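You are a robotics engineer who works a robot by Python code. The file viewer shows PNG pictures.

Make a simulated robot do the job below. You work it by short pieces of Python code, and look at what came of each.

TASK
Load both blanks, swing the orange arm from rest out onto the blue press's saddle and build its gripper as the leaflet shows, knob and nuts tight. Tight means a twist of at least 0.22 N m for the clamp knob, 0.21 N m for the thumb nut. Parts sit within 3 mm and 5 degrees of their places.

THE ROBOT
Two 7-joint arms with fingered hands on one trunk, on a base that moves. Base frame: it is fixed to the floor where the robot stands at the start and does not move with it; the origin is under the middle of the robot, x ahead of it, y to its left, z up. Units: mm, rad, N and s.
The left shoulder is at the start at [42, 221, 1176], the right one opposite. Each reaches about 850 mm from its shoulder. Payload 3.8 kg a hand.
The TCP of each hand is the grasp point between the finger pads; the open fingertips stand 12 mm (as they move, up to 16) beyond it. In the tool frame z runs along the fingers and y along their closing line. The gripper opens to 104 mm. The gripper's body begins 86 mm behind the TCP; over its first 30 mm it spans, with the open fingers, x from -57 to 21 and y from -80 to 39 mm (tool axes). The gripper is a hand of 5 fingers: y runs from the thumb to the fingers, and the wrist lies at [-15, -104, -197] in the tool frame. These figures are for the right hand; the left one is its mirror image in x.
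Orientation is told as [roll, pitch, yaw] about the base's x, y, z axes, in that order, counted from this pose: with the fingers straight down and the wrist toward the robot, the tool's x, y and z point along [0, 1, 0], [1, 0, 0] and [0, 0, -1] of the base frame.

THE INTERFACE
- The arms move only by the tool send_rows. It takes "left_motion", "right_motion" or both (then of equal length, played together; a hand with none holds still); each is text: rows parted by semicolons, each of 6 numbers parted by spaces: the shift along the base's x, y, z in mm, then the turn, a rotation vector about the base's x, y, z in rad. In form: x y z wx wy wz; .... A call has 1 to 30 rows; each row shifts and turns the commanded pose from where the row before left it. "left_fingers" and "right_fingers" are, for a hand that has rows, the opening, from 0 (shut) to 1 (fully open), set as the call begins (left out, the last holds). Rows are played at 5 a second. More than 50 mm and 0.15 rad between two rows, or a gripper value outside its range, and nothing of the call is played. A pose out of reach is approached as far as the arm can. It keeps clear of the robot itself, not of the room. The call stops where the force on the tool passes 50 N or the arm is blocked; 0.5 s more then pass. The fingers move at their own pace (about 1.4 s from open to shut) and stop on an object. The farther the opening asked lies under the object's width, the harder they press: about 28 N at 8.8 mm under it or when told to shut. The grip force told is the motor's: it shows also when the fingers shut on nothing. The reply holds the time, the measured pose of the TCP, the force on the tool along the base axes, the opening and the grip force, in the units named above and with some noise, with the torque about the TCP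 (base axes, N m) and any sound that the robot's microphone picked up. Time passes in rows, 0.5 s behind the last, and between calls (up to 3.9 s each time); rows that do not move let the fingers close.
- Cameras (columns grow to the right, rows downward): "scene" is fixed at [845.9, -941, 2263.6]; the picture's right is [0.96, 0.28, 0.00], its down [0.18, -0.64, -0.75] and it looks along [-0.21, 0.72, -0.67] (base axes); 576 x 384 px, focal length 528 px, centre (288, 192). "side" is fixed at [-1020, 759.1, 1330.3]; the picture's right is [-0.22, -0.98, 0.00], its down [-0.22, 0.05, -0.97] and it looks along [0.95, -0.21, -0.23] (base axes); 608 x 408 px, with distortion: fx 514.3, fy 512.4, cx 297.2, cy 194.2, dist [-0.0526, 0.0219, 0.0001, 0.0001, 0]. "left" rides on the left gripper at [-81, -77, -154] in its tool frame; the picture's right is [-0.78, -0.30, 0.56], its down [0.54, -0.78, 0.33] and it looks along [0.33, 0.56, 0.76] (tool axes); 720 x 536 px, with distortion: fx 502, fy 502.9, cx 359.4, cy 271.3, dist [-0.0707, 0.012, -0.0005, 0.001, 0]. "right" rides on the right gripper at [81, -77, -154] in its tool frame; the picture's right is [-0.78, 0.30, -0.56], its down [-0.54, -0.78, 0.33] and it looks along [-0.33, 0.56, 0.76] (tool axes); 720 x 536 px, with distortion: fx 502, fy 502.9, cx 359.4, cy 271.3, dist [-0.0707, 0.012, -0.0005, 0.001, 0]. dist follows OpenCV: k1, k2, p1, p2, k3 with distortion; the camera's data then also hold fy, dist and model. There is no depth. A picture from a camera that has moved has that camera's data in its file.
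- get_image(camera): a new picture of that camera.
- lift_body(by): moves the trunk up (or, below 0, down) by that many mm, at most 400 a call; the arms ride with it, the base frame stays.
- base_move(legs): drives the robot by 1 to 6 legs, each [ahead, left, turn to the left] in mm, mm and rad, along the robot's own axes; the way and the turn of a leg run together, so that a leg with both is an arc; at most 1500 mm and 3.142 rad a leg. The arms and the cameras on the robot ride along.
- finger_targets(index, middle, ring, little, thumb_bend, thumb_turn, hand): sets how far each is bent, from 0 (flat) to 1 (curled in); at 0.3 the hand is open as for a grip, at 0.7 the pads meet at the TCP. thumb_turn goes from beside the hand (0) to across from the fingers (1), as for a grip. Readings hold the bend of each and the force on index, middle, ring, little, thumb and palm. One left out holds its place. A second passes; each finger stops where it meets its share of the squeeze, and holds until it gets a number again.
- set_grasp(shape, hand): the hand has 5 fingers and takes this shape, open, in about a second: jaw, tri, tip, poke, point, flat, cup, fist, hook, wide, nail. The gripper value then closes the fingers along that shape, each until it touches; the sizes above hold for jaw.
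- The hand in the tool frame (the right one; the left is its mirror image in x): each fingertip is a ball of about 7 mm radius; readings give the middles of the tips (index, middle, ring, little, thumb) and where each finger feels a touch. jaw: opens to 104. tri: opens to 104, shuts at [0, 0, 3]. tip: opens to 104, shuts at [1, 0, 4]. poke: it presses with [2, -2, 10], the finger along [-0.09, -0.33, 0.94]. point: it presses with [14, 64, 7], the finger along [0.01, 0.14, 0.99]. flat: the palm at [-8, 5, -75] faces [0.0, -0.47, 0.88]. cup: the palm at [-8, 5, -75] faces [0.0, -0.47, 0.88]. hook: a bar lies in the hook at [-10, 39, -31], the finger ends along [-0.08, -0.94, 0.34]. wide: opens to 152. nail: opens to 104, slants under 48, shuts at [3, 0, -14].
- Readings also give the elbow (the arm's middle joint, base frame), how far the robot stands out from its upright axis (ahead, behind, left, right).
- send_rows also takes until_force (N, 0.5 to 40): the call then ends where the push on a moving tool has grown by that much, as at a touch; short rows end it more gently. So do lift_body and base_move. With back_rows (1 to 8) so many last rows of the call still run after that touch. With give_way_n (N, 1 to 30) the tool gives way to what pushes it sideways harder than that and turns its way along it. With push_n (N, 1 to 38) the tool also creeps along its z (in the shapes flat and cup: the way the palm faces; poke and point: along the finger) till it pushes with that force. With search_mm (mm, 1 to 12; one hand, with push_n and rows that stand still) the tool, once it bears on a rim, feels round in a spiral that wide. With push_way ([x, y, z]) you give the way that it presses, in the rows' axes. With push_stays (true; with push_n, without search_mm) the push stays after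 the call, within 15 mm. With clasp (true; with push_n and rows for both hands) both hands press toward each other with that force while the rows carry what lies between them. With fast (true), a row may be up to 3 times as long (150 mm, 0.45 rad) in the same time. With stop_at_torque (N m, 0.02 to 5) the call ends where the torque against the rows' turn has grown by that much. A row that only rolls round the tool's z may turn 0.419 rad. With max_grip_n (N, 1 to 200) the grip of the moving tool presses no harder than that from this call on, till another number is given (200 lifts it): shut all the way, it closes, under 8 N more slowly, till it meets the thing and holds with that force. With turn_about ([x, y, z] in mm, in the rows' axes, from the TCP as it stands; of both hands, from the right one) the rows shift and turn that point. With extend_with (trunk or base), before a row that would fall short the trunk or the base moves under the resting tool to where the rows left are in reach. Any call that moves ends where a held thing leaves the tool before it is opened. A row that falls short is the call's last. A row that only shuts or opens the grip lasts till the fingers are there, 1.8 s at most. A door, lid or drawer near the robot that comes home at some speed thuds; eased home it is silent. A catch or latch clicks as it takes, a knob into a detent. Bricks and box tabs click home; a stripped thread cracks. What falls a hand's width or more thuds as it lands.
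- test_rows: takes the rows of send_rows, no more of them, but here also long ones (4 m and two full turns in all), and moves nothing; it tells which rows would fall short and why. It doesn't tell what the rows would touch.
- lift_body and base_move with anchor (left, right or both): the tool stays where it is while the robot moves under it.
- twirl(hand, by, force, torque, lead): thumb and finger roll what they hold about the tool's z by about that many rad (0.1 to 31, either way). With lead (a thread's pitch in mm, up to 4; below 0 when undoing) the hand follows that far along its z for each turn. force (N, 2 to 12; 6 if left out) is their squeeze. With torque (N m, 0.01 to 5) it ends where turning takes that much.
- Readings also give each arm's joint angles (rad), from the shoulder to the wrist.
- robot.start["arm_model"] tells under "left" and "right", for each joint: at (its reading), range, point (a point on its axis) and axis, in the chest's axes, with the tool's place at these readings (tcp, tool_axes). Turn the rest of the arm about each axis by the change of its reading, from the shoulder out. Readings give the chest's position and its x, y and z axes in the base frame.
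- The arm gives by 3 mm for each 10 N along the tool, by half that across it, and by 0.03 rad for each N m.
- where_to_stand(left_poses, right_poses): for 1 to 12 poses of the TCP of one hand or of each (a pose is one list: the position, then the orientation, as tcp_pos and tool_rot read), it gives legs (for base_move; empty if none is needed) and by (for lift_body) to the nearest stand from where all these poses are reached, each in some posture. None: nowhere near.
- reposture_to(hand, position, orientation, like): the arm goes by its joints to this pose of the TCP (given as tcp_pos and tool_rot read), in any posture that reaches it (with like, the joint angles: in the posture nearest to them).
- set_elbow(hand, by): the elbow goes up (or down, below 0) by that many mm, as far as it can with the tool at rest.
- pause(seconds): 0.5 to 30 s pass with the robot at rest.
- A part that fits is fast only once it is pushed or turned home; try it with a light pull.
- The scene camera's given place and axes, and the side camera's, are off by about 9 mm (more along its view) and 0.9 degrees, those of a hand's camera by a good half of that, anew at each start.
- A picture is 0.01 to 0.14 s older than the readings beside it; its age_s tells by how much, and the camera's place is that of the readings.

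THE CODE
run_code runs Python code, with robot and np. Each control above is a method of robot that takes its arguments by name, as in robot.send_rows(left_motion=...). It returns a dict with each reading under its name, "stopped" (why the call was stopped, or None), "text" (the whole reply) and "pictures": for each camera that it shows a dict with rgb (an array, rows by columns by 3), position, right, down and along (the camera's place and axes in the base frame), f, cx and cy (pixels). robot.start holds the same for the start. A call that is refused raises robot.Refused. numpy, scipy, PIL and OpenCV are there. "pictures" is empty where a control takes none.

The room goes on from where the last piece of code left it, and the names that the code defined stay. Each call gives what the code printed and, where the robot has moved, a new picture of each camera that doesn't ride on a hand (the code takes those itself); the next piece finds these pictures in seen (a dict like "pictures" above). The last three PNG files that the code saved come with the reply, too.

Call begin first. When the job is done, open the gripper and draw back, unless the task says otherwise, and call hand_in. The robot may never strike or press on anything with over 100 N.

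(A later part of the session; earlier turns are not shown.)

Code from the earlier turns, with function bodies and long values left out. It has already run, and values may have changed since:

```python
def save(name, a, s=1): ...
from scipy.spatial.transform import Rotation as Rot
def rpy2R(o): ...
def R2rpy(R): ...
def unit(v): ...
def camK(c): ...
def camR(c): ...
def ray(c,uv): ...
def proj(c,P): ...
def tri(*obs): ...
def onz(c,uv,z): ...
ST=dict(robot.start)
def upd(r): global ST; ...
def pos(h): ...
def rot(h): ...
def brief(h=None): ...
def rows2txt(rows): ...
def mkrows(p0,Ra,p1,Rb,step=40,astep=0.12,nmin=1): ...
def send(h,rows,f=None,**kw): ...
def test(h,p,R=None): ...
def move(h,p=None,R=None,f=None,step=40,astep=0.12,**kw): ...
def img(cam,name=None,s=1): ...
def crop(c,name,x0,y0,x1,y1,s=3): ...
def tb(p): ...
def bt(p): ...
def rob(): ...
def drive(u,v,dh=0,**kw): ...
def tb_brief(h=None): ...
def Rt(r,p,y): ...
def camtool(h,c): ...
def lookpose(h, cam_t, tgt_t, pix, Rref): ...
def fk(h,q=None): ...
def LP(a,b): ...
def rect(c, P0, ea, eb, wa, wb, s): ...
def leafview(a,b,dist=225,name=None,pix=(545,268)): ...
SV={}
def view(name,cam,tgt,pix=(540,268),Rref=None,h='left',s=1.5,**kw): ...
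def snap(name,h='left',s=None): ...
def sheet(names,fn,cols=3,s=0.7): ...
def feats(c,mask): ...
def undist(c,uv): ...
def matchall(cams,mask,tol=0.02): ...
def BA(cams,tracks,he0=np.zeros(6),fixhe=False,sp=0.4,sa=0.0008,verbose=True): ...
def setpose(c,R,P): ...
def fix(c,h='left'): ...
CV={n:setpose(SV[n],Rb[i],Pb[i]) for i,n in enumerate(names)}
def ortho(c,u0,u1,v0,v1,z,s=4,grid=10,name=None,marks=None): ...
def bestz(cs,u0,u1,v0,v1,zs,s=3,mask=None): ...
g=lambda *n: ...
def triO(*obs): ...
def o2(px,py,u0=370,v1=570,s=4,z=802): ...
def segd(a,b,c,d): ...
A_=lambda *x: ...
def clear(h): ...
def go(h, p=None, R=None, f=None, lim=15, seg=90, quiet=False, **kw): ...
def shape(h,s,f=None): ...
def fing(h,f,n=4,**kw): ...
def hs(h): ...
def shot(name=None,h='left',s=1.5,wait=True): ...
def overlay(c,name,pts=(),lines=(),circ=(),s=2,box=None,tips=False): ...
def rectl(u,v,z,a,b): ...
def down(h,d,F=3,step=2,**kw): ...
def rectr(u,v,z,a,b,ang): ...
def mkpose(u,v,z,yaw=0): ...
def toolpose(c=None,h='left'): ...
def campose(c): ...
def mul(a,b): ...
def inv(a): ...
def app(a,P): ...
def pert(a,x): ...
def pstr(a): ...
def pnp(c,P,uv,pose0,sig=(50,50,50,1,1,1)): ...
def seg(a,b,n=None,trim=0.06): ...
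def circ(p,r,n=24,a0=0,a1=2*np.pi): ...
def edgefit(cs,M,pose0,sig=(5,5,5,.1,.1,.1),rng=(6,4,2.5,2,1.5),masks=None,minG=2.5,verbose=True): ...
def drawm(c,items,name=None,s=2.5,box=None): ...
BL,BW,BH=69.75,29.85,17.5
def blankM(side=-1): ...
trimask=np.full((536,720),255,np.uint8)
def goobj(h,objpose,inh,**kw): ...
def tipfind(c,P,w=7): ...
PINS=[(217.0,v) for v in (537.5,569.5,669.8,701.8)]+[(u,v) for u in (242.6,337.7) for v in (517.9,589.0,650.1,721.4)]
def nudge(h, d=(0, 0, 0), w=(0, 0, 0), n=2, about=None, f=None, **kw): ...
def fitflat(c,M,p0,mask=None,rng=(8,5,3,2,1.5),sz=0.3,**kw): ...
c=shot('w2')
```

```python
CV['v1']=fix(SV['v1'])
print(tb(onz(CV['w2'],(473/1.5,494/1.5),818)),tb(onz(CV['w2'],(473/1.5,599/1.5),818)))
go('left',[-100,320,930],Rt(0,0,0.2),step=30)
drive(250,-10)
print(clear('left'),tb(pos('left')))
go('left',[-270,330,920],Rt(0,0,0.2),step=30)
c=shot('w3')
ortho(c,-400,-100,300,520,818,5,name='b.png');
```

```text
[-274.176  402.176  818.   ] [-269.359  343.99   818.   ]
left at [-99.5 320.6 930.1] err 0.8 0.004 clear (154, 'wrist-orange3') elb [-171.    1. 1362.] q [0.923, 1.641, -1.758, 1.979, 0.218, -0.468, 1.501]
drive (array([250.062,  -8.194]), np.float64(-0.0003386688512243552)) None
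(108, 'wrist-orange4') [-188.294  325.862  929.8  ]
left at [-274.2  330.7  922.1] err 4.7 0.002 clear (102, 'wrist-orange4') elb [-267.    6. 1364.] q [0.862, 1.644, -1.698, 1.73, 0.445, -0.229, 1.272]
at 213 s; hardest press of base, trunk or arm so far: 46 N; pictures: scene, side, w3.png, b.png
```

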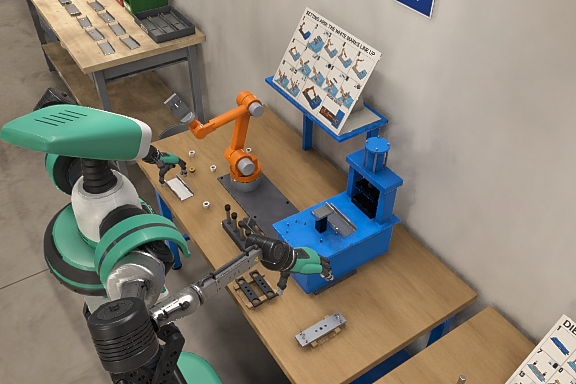

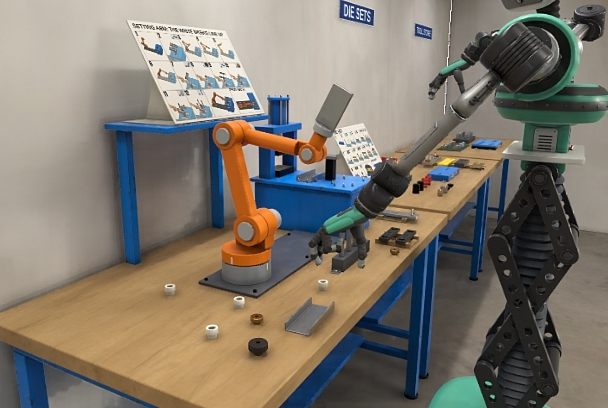

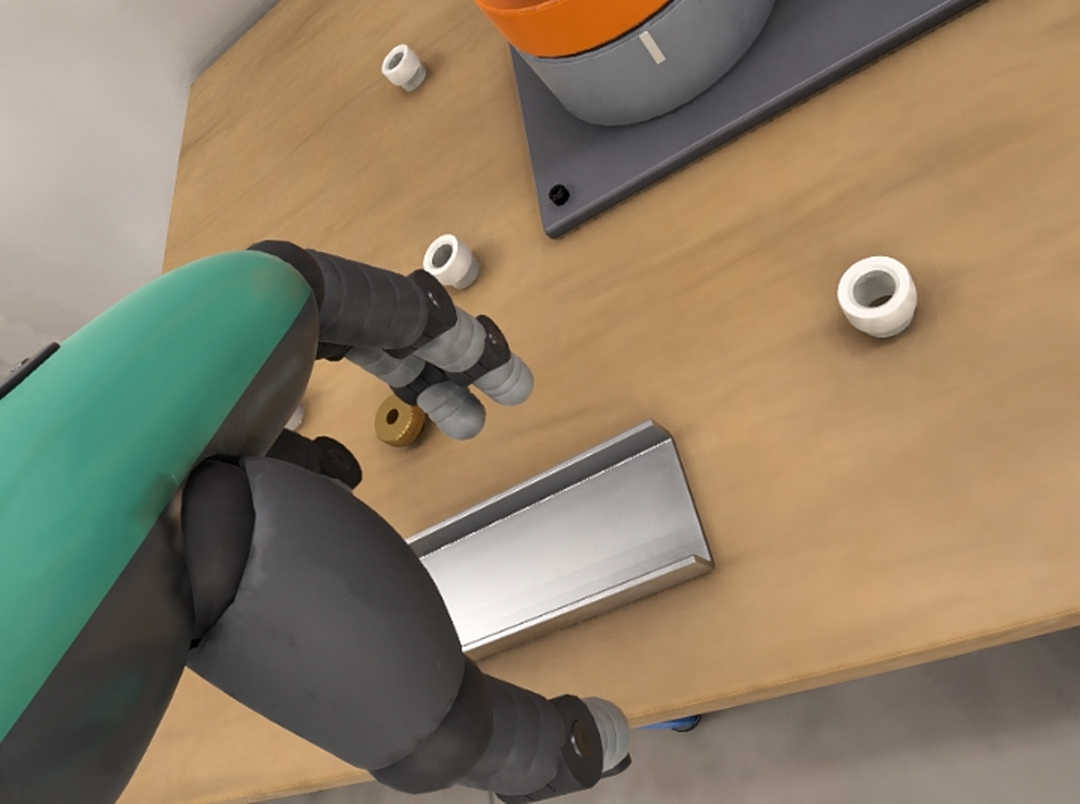

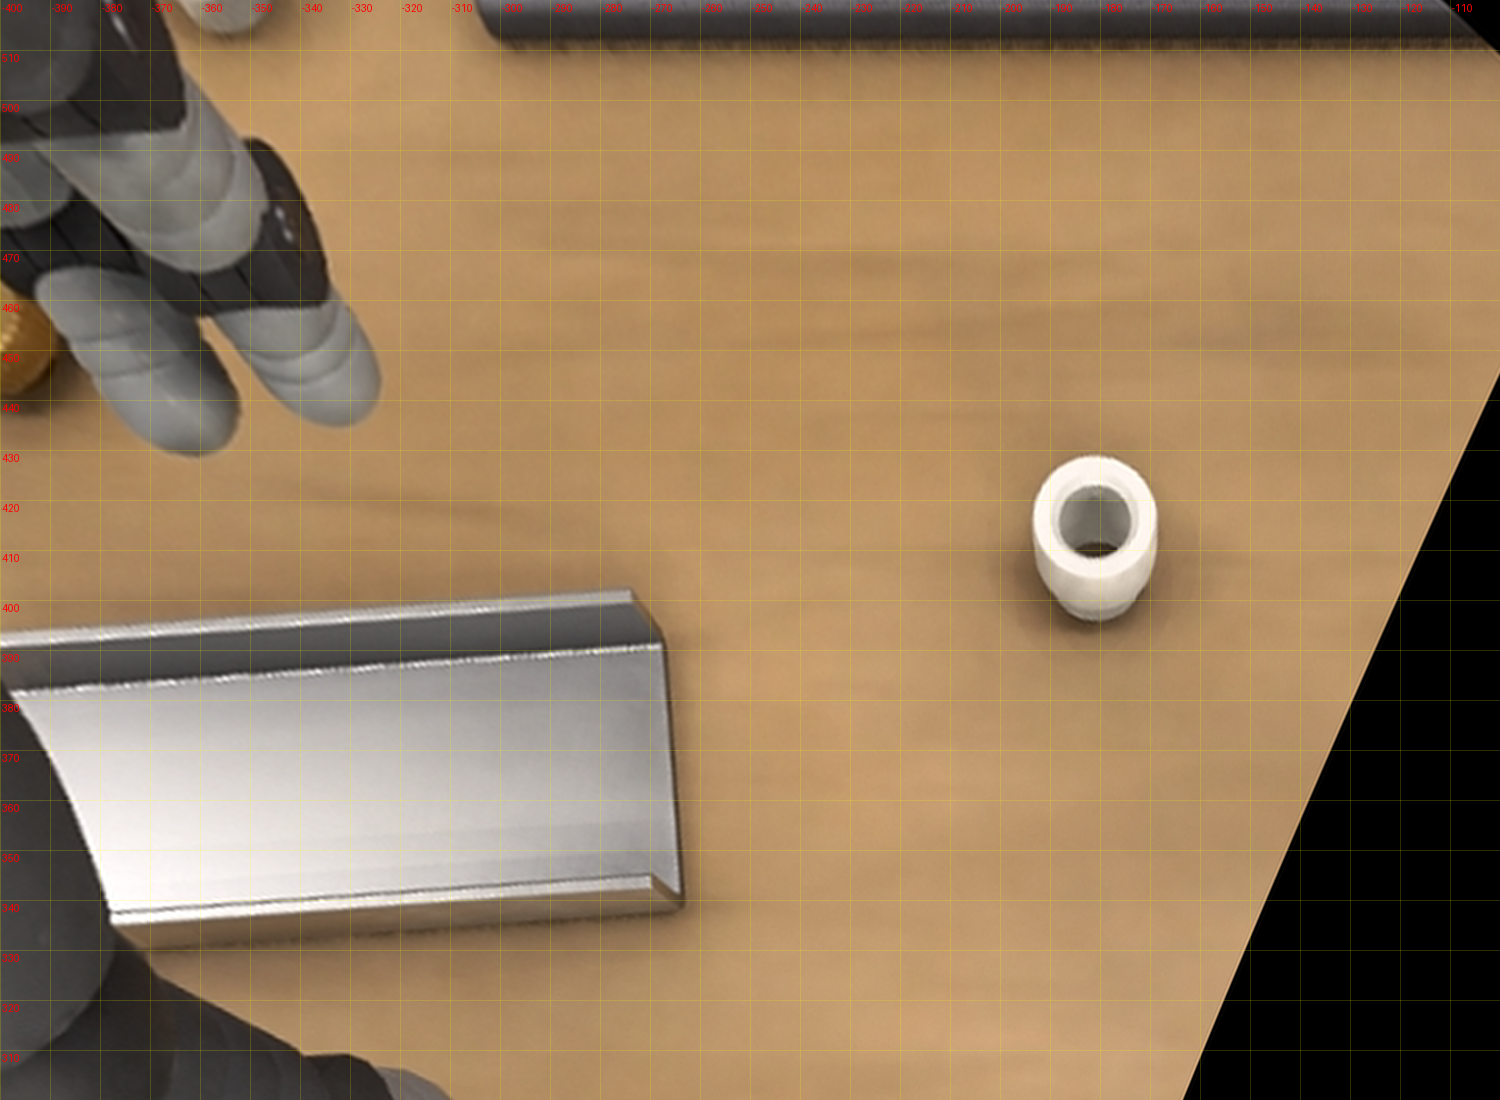

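```python
drive(200,-10)
an=np.radians(4.0); gp=np.array([-341.5,367.4])+3*np.array([np.cos(an),np.sin(an)])
go('left',[*gp,880],Rt(0,0,an),step=15,astep=0.05)
go('left',[*gp,845],step=12)
c=shot(None)
po=fitflat(c,blankM(),mkpose(-341.5,367.4,800.5,an),trimask)
overlay(c,'a.png',lines=[app(po,rectl(0,0,BH,BL,BW))],tips=True,s=1.5);
```

```text
drive (array([193.614,  -6.565]), np.float64(-0.0003386688512243552)) None
left at [-338.1  367.3  880.7] err 0.9 0.006 clear (115, 'cam-orange4') elb [-311.   50. 1332.] q [1.058, 1.436, -1.939, 1.431, 1.0, -0.056, 0.677]
left at [-335.5  369.1  846.1] err 3.5 0.006 clear (133, 'wrist-orange4') elb [-303.   61. 1306.] q [0.784, 1.34, -1.703, 1.307, 0.922, -0.012, 0.738]
fit pos [-341.19  368.17  799.76] rpy(deg) [0.04 0.02 4.11] n 186 / 302 med 0.25
at 218 s; hardest press of base, trunk or arm so far: 46 N; pictures: scene, side, a.png
```

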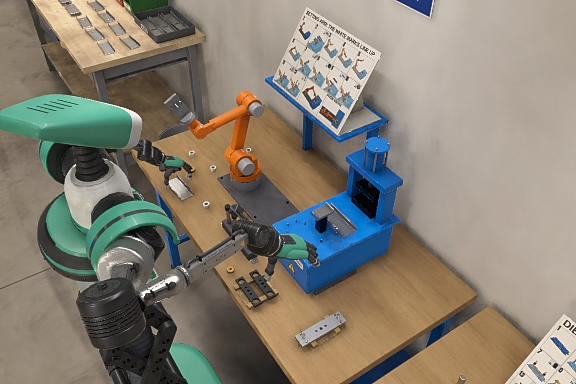

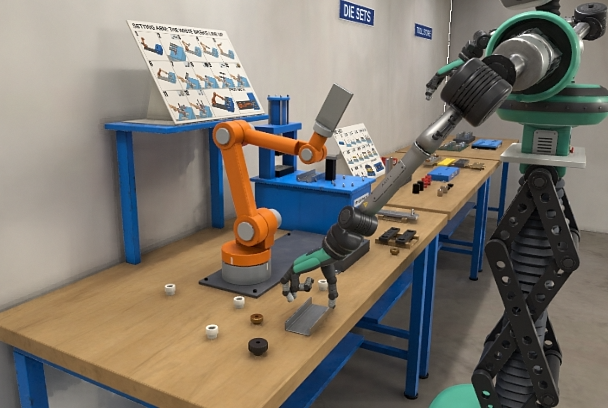

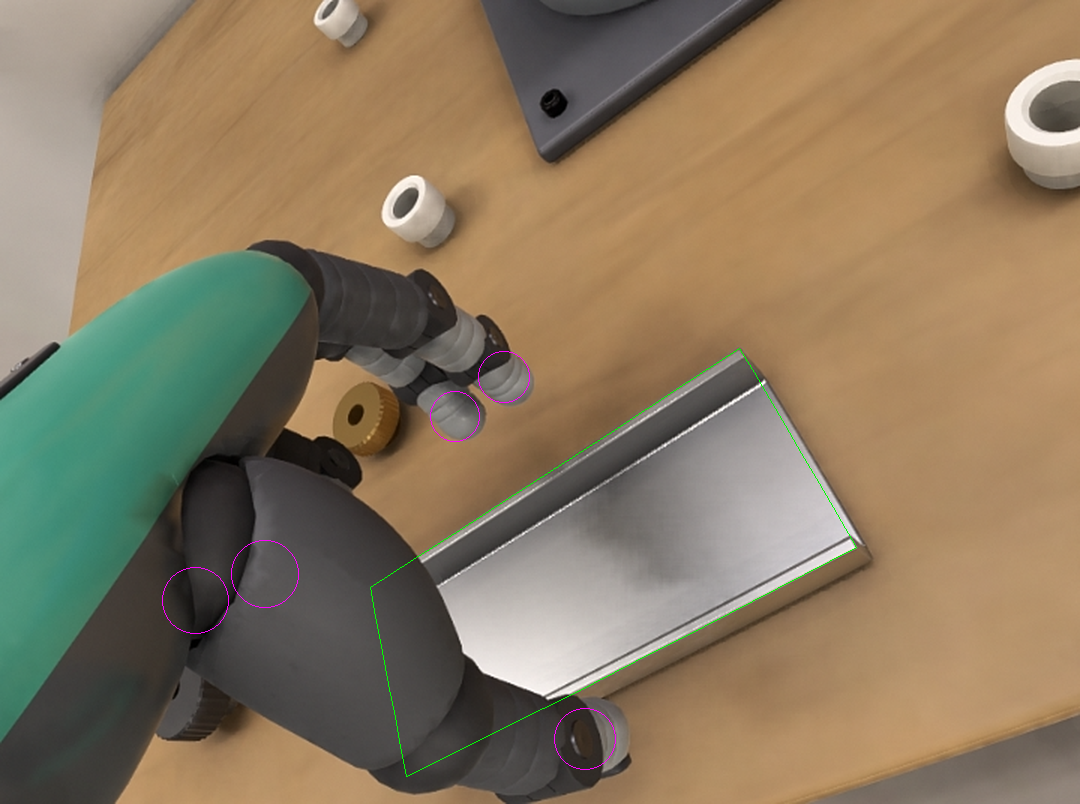

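```python
go('left',[-338.5,368,832],step=5,until_force=3)
r=down('left',pos('left')[2]-814.8,3,2.5)
assert not r['stopped']
c=shot(None); po=fitflat(c,blankM(),po,trimask)
fing('left',0.4,6,max_grip_n=22); hs('left')
nudge('left',(0,0,30),n=5); c=shot(None); hs('left')
po=edgefit(c,blankM(),pert(po,np.r_[0,0,30,0,0,0]),masks=[trimask],rng=(6,4,3,2,1.5))
INH=mul(inv(toolpose(c)),po)
overlay(c,'a.png',lines=[app(po,rectl(0,0,BH,BL,BW))],s=1.5);
```

```text
left at [-338.7  367.1  830.2] err 2.0 0.000 clear (134, 'wrist-box4') elb [-298.   70. 1290.] q [0.742, 1.297, -1.688, 1.243, 0.92, 0.021, 0.742]
left p [-338.9  367.   814.8] F [ 0.1  0.1 -0.6] M [-0.01  0.01  0.01] w 76.7 g 0.0 ff [0.1, 0.1, 0.0, 0.0, 0.1, 0.0] stop None
fit pos [-342.64  368.01  800.09] rpy(deg) [ 0.01 -0.    4.03] n 160 / 302 med 0.23
left p [-339.3  365.9  815.2] F [-1.2 -0.6  0.9] M [-0.08 -0.02  0.02] w 50.9 g 22.2 ff [10.2, 11.1, 0.1, 0.1, 21.9, 0.0] stop None
left p [-339.6  366.6  844.5] F [-0.5  0.4 -3. ] M [ 0.03 -0.02  0.01] w 50.3 g 22.3 ff [10.2, 11.1, 0.1, 0.1, 21.1, 0.1] stop None
fit pos [-342.79  368.26  828.36] rpy(deg) [ 0.18 -0.64  3.77] n 159 / 302 med 0.20
at 225 s; hardest press of base, trunk or arm so far: 46 N; pictures: scene, side, a.png
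```

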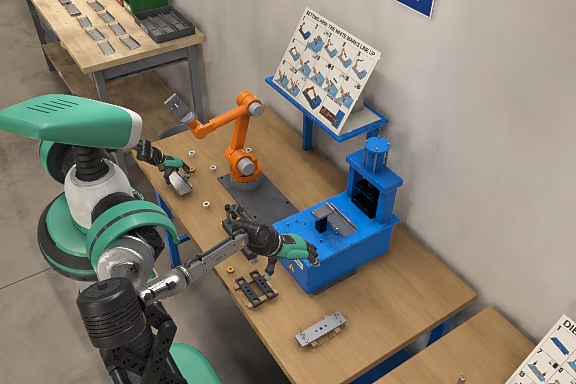

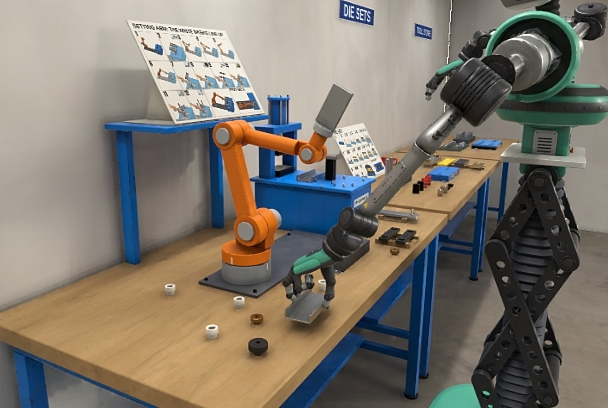

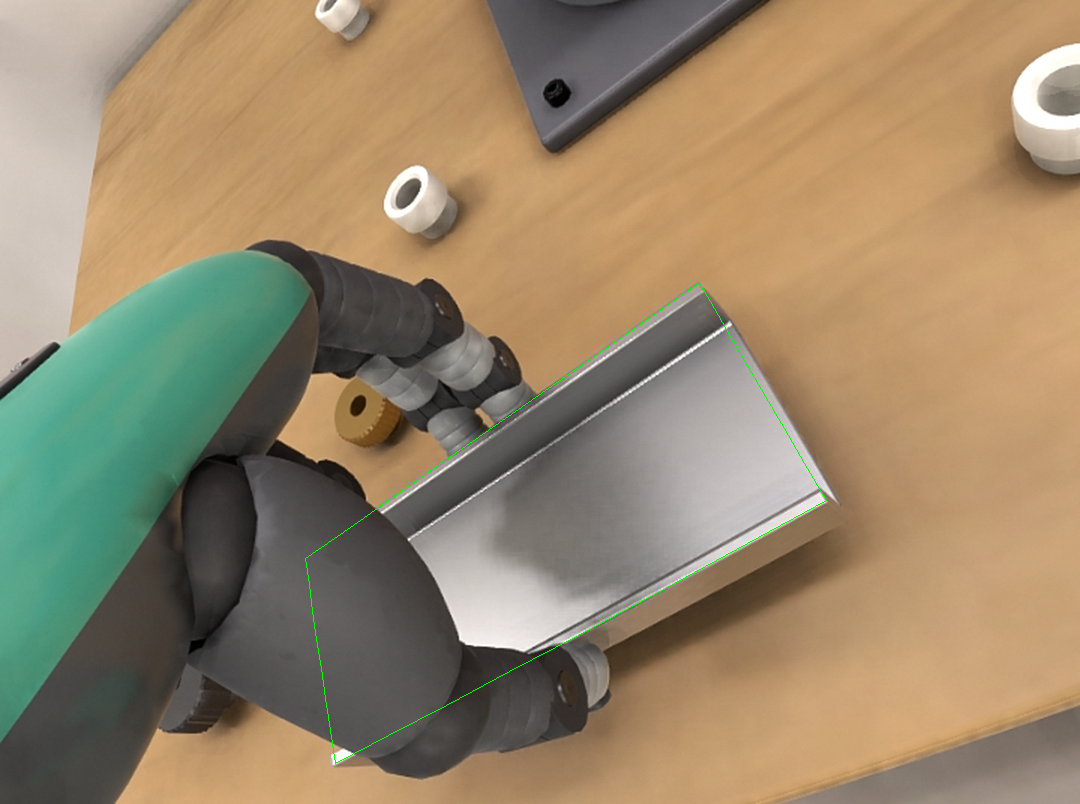

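```python
go('left',[-300,320,900],Rt(0,0,0),step=15)
drive(400,-10)
go('left',[-60,320,1030],step=25)
go('left',[200,400,1050],step=25)
go('left',[400,450,1040],step=25)
drive(360,40)
goobj('left',mkpose(380,553.5,1000),INH,step=20)
c=shot(None); hs('left')
po=edgefit(c,blankM(),mul(toolpose(c),INH),masks=[trimask],rng=(3,2,1.5))
overlay(c,'a.png',pts=[(*p,984.7) for p in PINS],lines=[app(po,rectl(0,0,BH,BL,BW))],s=1.5);
```

```text
left at [-300.3  320.8  900.9] err 1.3 0.009 clear (127, 'wrist-orange4') elb [-318.   13. 1357.] q [0.353, 1.607, -1.26, 1.709, 0.171, -0.106, 1.403]
drive (array([403.474, -12.904]), np.float64(0.0026613311487756475)) None
left at [ -58.2  320.6 1028.6] err 2.3 0.003 clear (142, 'wrist-orange4') elb [ -95.   -2. 1472.] q [0.15, 1.997, -0.934, 2.082, 0.611, -0.169, 1.21]
left at [ 198.3  402.5 1047.5] err 3.9 0.005 clear (231, 'wrist-box0') elb [ -58.   76. 1222.] q [0.361, 1.019, -0.688, 2.238, 0.483, -1.304, 0.955]
left at [ 401.5  449.9 1039.9] err 1.5 0.004 clear (200, 'wrist-box0') elb [ 111.  185. 1158.] q [0.665, 0.325, -1.009, 1.829, 0.182, -1.567, 1.023]
drive (array([356.497,  39.671]), np.float64(0.0036613311487756484)) None
left at [ 387.5  548.3 1018.5] err 6.0 0.010 clear (114, 'wrist-box1') elb [ 107.  257. 1166.] q [0.737, 0.183, -1.019, 1.546, 0.166, -1.449, 0.988]
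left p [ 387.1  548.5 1018.5] F [-0.4  0.2 -3.6] M [-0.02 -0.03 -0.02] w 50.0 g 22.4 ff [10.0, 11.0, 0.0, 0.0, 21.0, 0.0] stop None
fit pos [ 382.95  550.16 1001.78] rpy(deg) [ 0.23 -0.07  0.35] n 156 / 302 med 0.19
at 243 s; hardest press of base, trunk or arm so far: 46 N; pictures: scene, side, a.png
```

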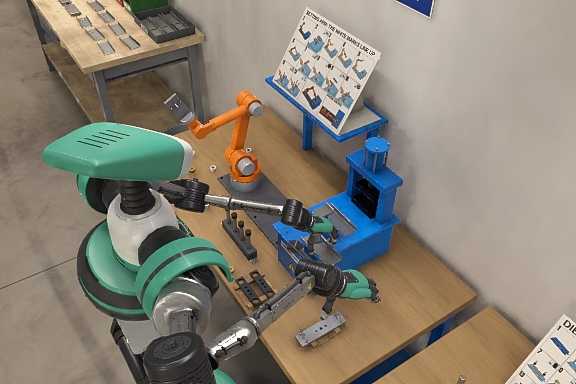

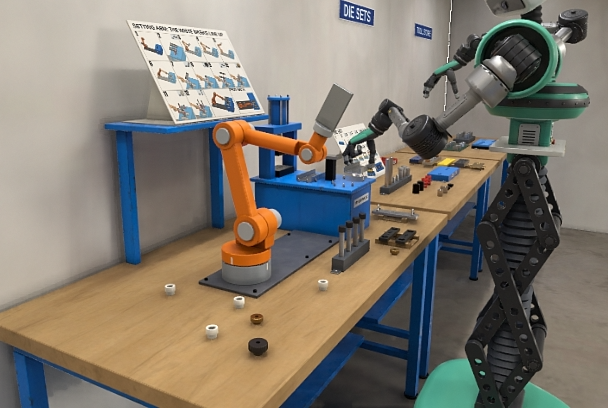

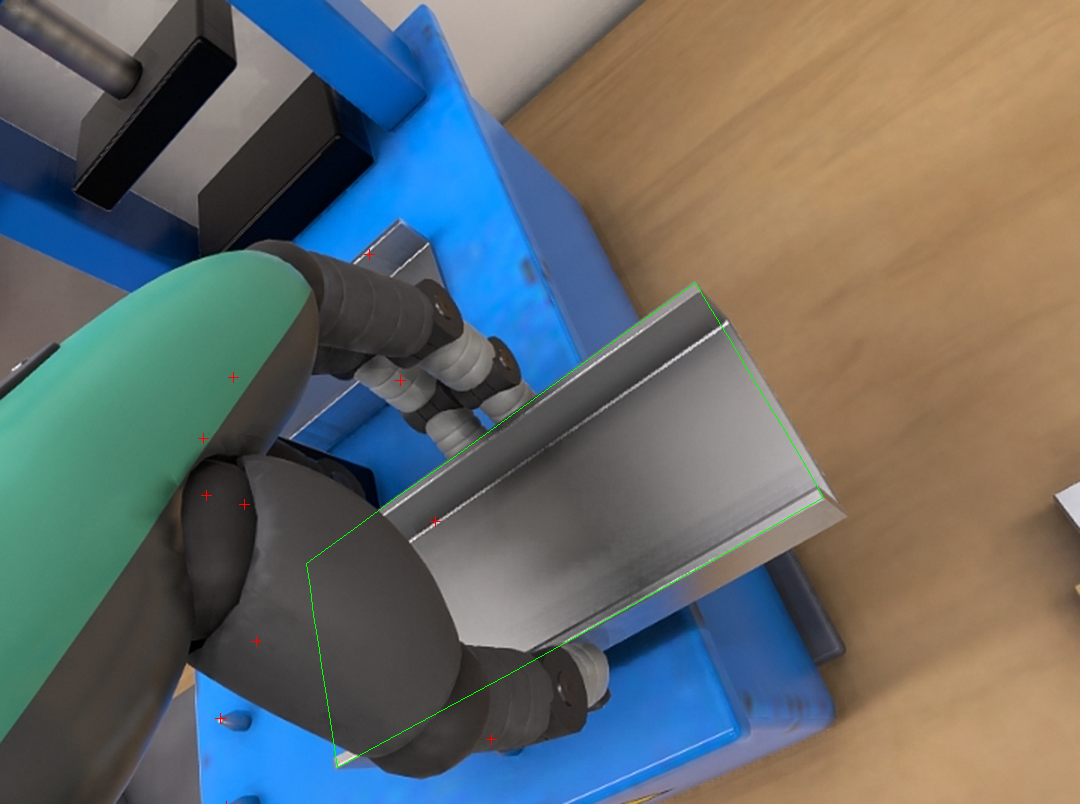

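```python
INH=mul(inv(toolpose(c)),po)
goobj('left',mkpose(373,553.5,990),INH,step=6)
c=shot(None); po=edgefit(c,blankM(),mul(toolpose(c),INH),masks=[trimask],rng=(3,2,1.5))
nudge('left',(0,553.5-po[1][1],0))
r=down('left',22,4,1.5); print(ST.get('left_touch'))
c=shot(None); po=edgefit(c,blankM(),mul(toolpose(c),INH),masks=[trimask],rng=(3,2,1.5))
if po[1][2]<976:
    fing('left',0.74,5); hs('left')
    nudge('left',(15,0,40),n=4)
    c=shot(None)
ortho(c,270,460,500,610,992,8,name='a.png');
```

```text
left at [ 377.6  552.4 1004.9] err 1.9 0.007 clear (101, 'wrist-box1') elb [ 104.  253. 1164.] q [0.719, 0.204, -1.018, 1.536, 0.164, -1.412, 0.983]
fit pos [373.39 555.55 985.39] rpy(deg) [ 0.45 -0.06  0.38] n 123 / 302 med 0.23
left p [376.  550.6 990.4] F [-0.4  0.  -0.8] M [-0.06 -0.01 -0.06] w 49.9 g 21.7 ff [10.0, 11.9, 0.0, 0.0, 21.4, 0.1] stop stopped in row 12 (left hand): the force on the tool changed by as much as was asked; the commanded pose now lies on the row's line, as far along as the tool got
[[-9.1, 30.9, 3.5], [8.8, 31.2, 3.8], None, None, [0.3, -28.2, 2.8]]
fit pos [372.27 554.46 970.7 ] rpy(deg) [-0.03 -0.76 -0.97] n 118 / 302 med 0.24
left p [376.  550.6 990.1] F [-0.5  0.4 -0.4] M [0.04 0.   0.  ] w 79.1 g 0.1 ff [0.0, 0.0, 0.0, 0.0, 0.0, 0.0] stop None
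at 252 s; hardest press of base, trunk or arm so far: 46 N; pictures: scene, side, a.png
```

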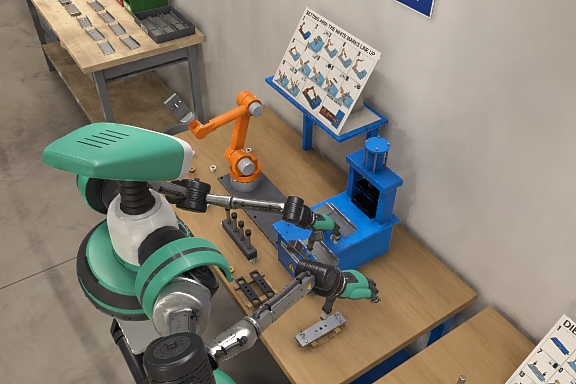

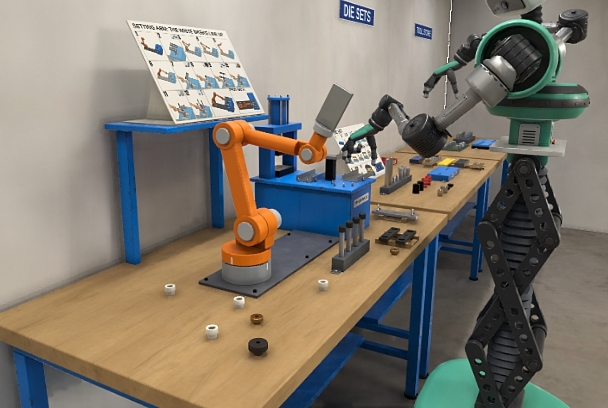

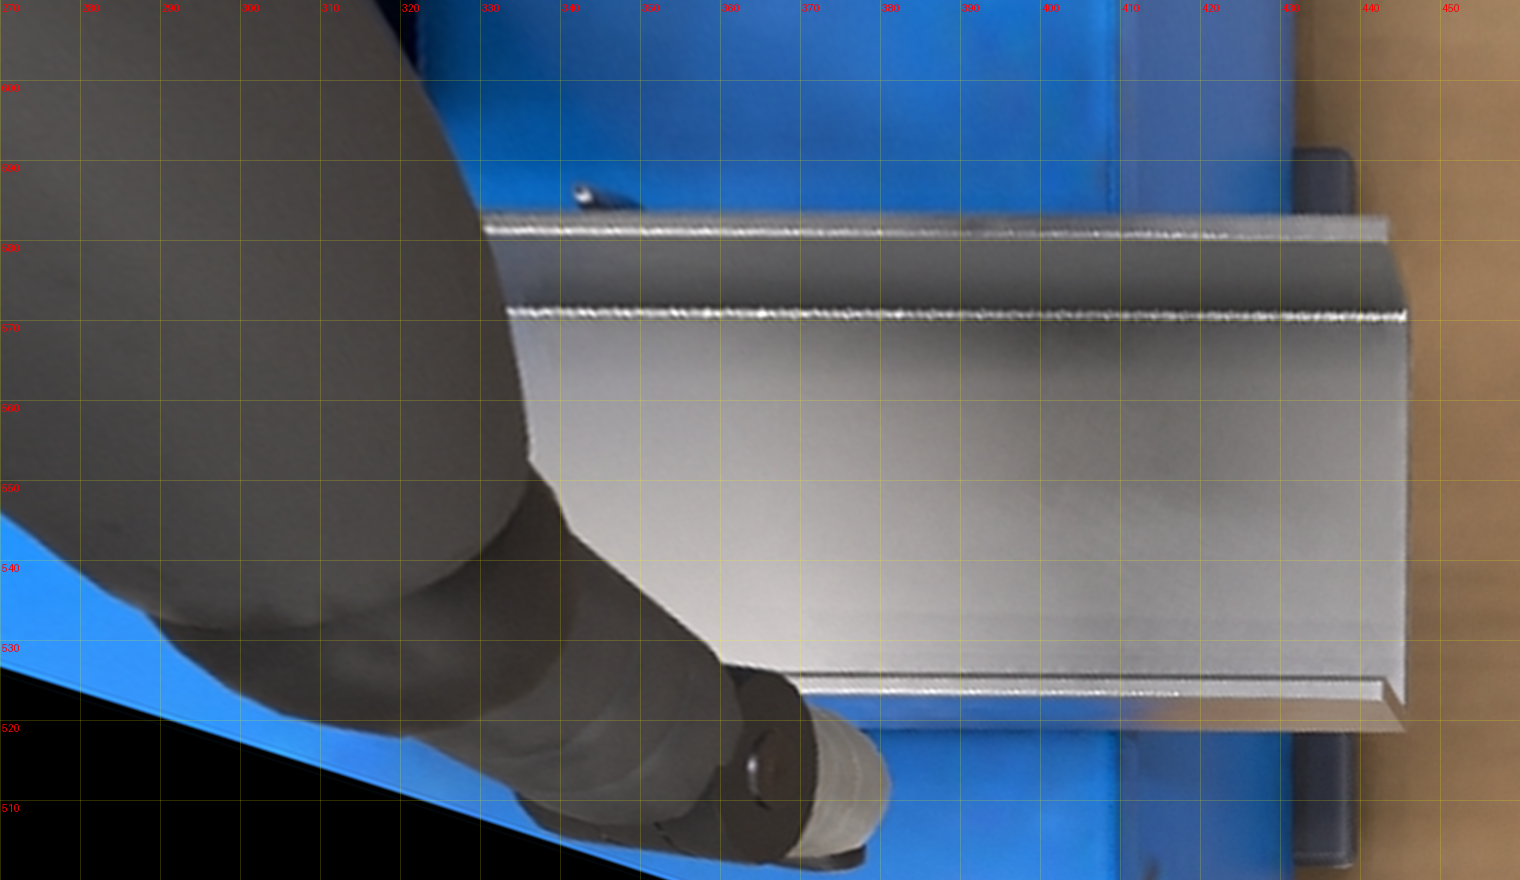

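```python
def go2(h,p,R=None,tol=0.9,**kw):
    go(h,p,R,quiet=True,**kw)
    R=rot(h) if R is None else R
    for k in range(2):
        if np.linalg.norm(pos(h)-bt(p))>tol or np.linalg.norm(Rot.from_matrix(R@rot(h).T).as_rotvec())>0.006: move(h,bt(p),R)
    print(h,'at',tb(pos(h)).round(1),'clear',clear(h),'q',ST[h+'_joint angles'])
go('left',[428,552.5,1030],Rt(0.17,0,0),step=15,quiet=True)
go2('left',[428,552.5,1003],Rt(0.17,0,0),step=10)
r=down('left',pos('left')[2]-990.5,3,2.5)
fing('left',0.45,6,max_grip_n=8); hs('left')
r=send('left',[np.r_[bt([-4,0.04,0]),0,0,0]]*11,until_force=5); hs('left')
c=shot(None)
ortho(c,230,420,500,610,992,8,name='a.png');
```

```text
left at [ 428.   553.4 1004.3] clear (137, 'wrist-box0') q [0.808, -0.024, -1.107, 1.286, 0.061, -1.496, 0.979]
left p [427.1 552.6 989.4] F [0.4 0.3 0.4] M [-0.01 -0.01  0.01] w 79.1 g 0.0 ff [0.0, 0.1, 0.0, 0.1, 0.1, 0.1] stop None
left p [427.1 552.7 989.4] F [-0.2  0.6  0.3] M [-0.02  0.01  0.04] w 55.5 g 7.9 ff [3.4, 3.7, 0.0, 0.0, 7.0, 0.0] stop None
left p [382.2 553.  990.5] F [-0.1 -1.7 -0.2] M [-0.01 -0.01  0.  ] w 55.1 g 8.3 ff [3.4, 3.6, 0.0, 0.0, 7.1, 0.1] stop None
at 263 s; hardest press of base, trunk or arm so far: 46 N; pictures: scene, side, a.png
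```

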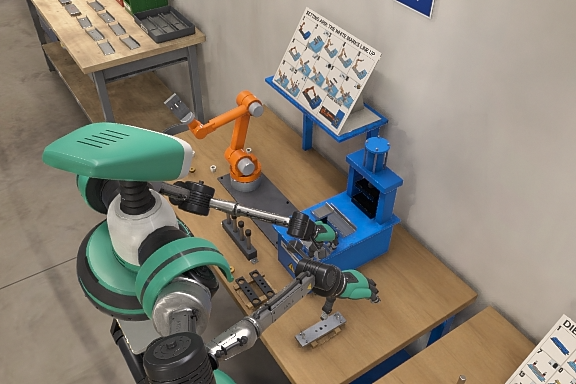

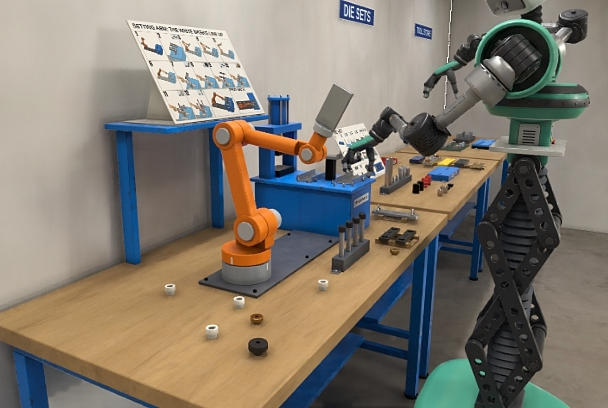

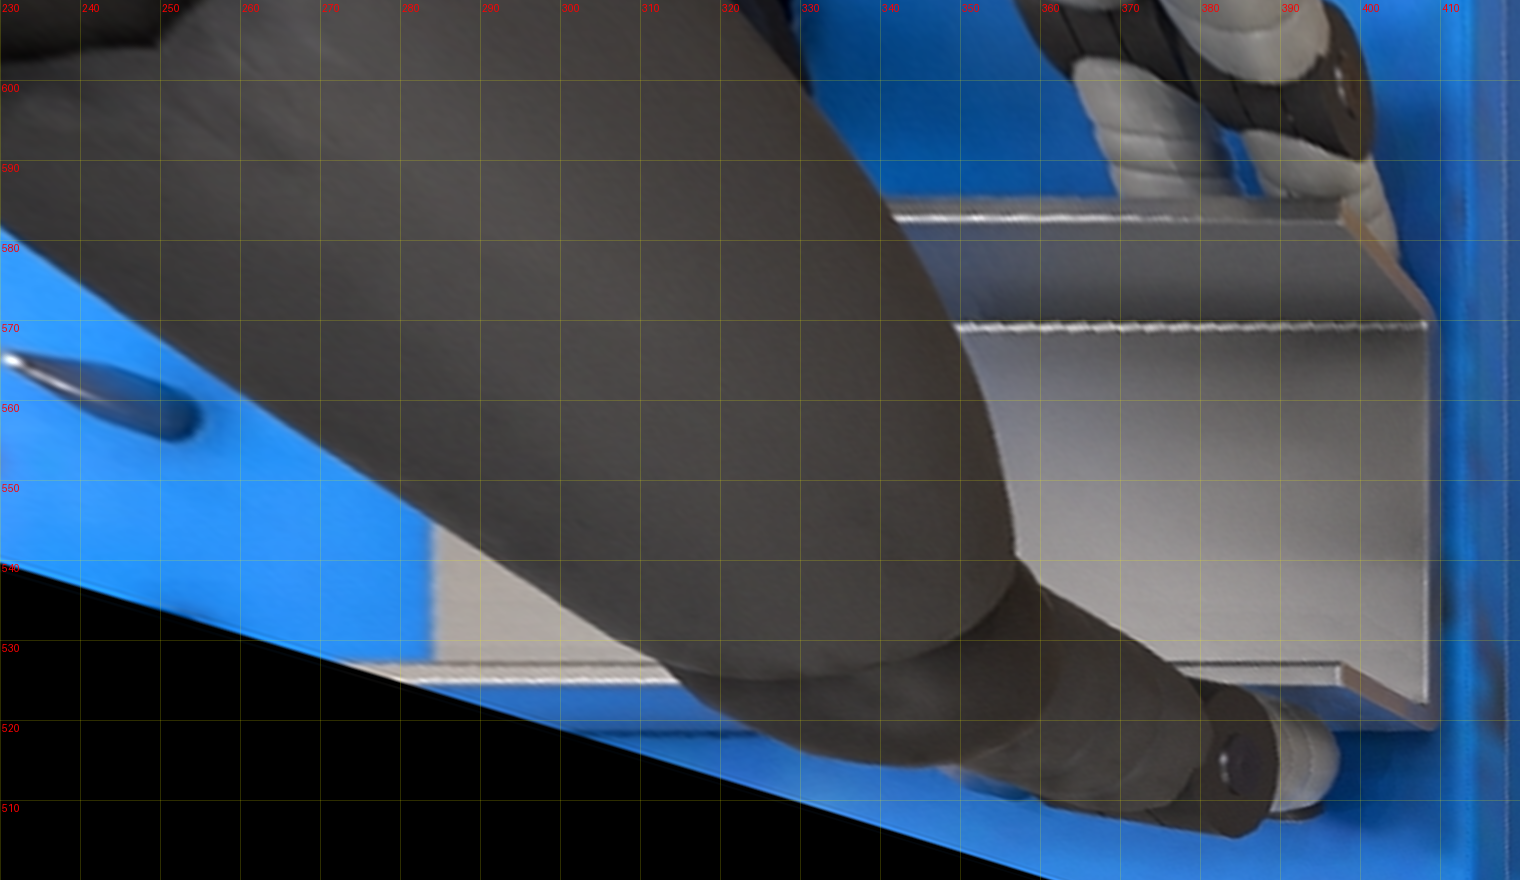

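```python
nudge('left',(0,-1.2,0))
r=send('left',[np.r_[bt([-2.4,0,0]),0,0,0]]*8,until_force=5); hs('left')
assert not r['stopped']
c=shot(None); a=ortho(c,260,400,510,600,992,6)
fing('left',0.74,5)
nudge('left',(25,0,35),n=4)
shape('left','tip',0.74)
go('left',[380,553.5,1020],Rt(0.28,0,0),step=15,quiet=True)
c=shot(None); b=ortho(c,260,400,510,600,992,6)
save('a.png',np.hstack([a,b]))
```

```text
left p [365.3 552.  989.6] F [ 1.1 -0.   0.6] M [-0.03 -0.01  0.01] w 54.9 g 7.9 ff [3.8, 3.9, 0.0, 0.0, 7.5, 0.0] stop None
at 274 s; hardest press of base, trunk or arm so far: 46 N; pictures: scene, side, a.png
```

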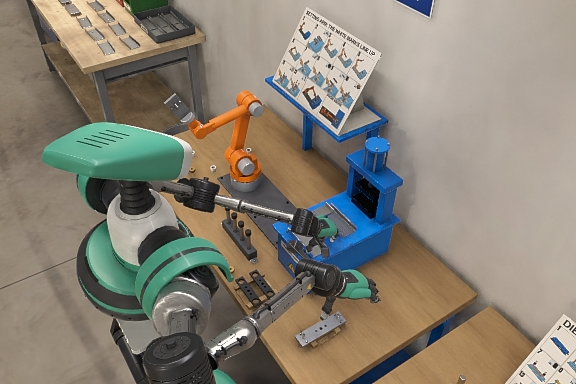

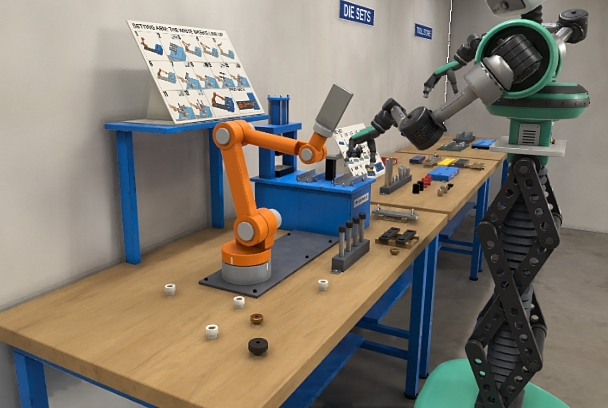

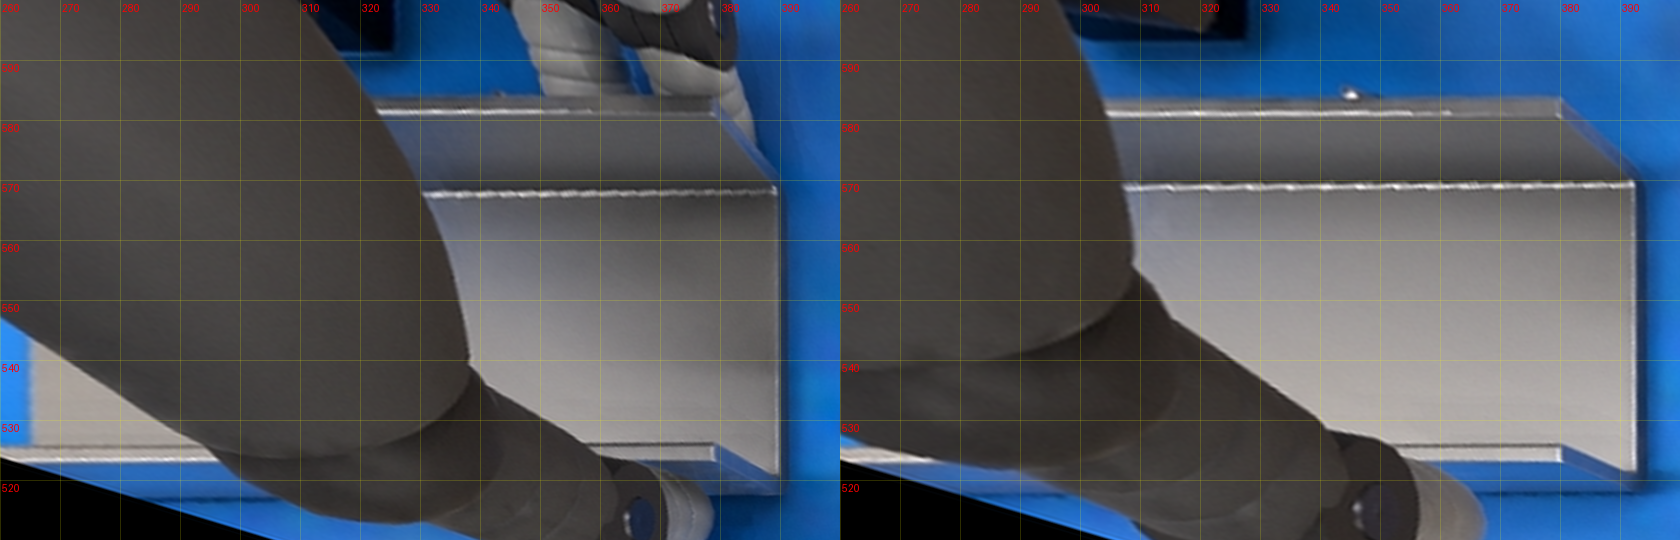

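```python
go2('left',[375,553.4,1000],Rt(0.28,0,0),step=10)
r=down('left',pos('left')[2]-989,3,2.5)
fing('left',0.45,6,max_grip_n=7); hs('left')
r=send('left',[np.r_[bt([-17.3/8,0,0]),0,0,0]]*8,until_force=4); hs('left')
fing('left',0.74,5)
nudge('left',(30,0,30),n=4)
go('left',[390,540,1130],Rt(0,0,0),step=30,quiet=True)
go('left',[250,520,1140],Rt(0,0.15,0),step=30)
c=shot(None); CV['nests']=c
ortho(c,190,400,500,740,992,6,name='a.png',marks=PINS);
```

```text
left at [375.4 553.2 999.5] clear (113, 'wrist-box1') q [0.812, 0.086, -1.138, 1.368, 0.072, -1.553, 0.932]
left p [375.4 552.  988.9] F [ 0.9  0.2 -0.6] M [-0.01  0.02  0.07] w 75.8 g 0.1 ff [0.1, 0.0, 0.0, 0.0, 0.0, 0.1] stop None
left p [375.2 551.9 988.7] F [-0.3  0.1  0.2] M [ 0.03 -0.02  0.01] w 55.7 g 7.0 ff [5.9, 0.0, 0.0, 0.1, 6.4, 0.1] stop None
left p [360.  553.1 988.3] F [0.7 0.4 0.7] M [-0.02  0.02  0.04] w 55.6 g 7.1 ff [6.4, 0.0, 0.1, 0.0, 6.3, 0.0] stop None
left at [ 249.6  519.4 1138.4] err 1.8 0.005 clear (176, 'elbow-orange4') elb [   5.  256. 1210.] q [0.82, 0.531, -0.756, 1.901, 0.618, -1.744, 0.819]
at 288 s; hardest press of base, trunk or arm so far: 46 N; pictures: scene, side, a.png
```

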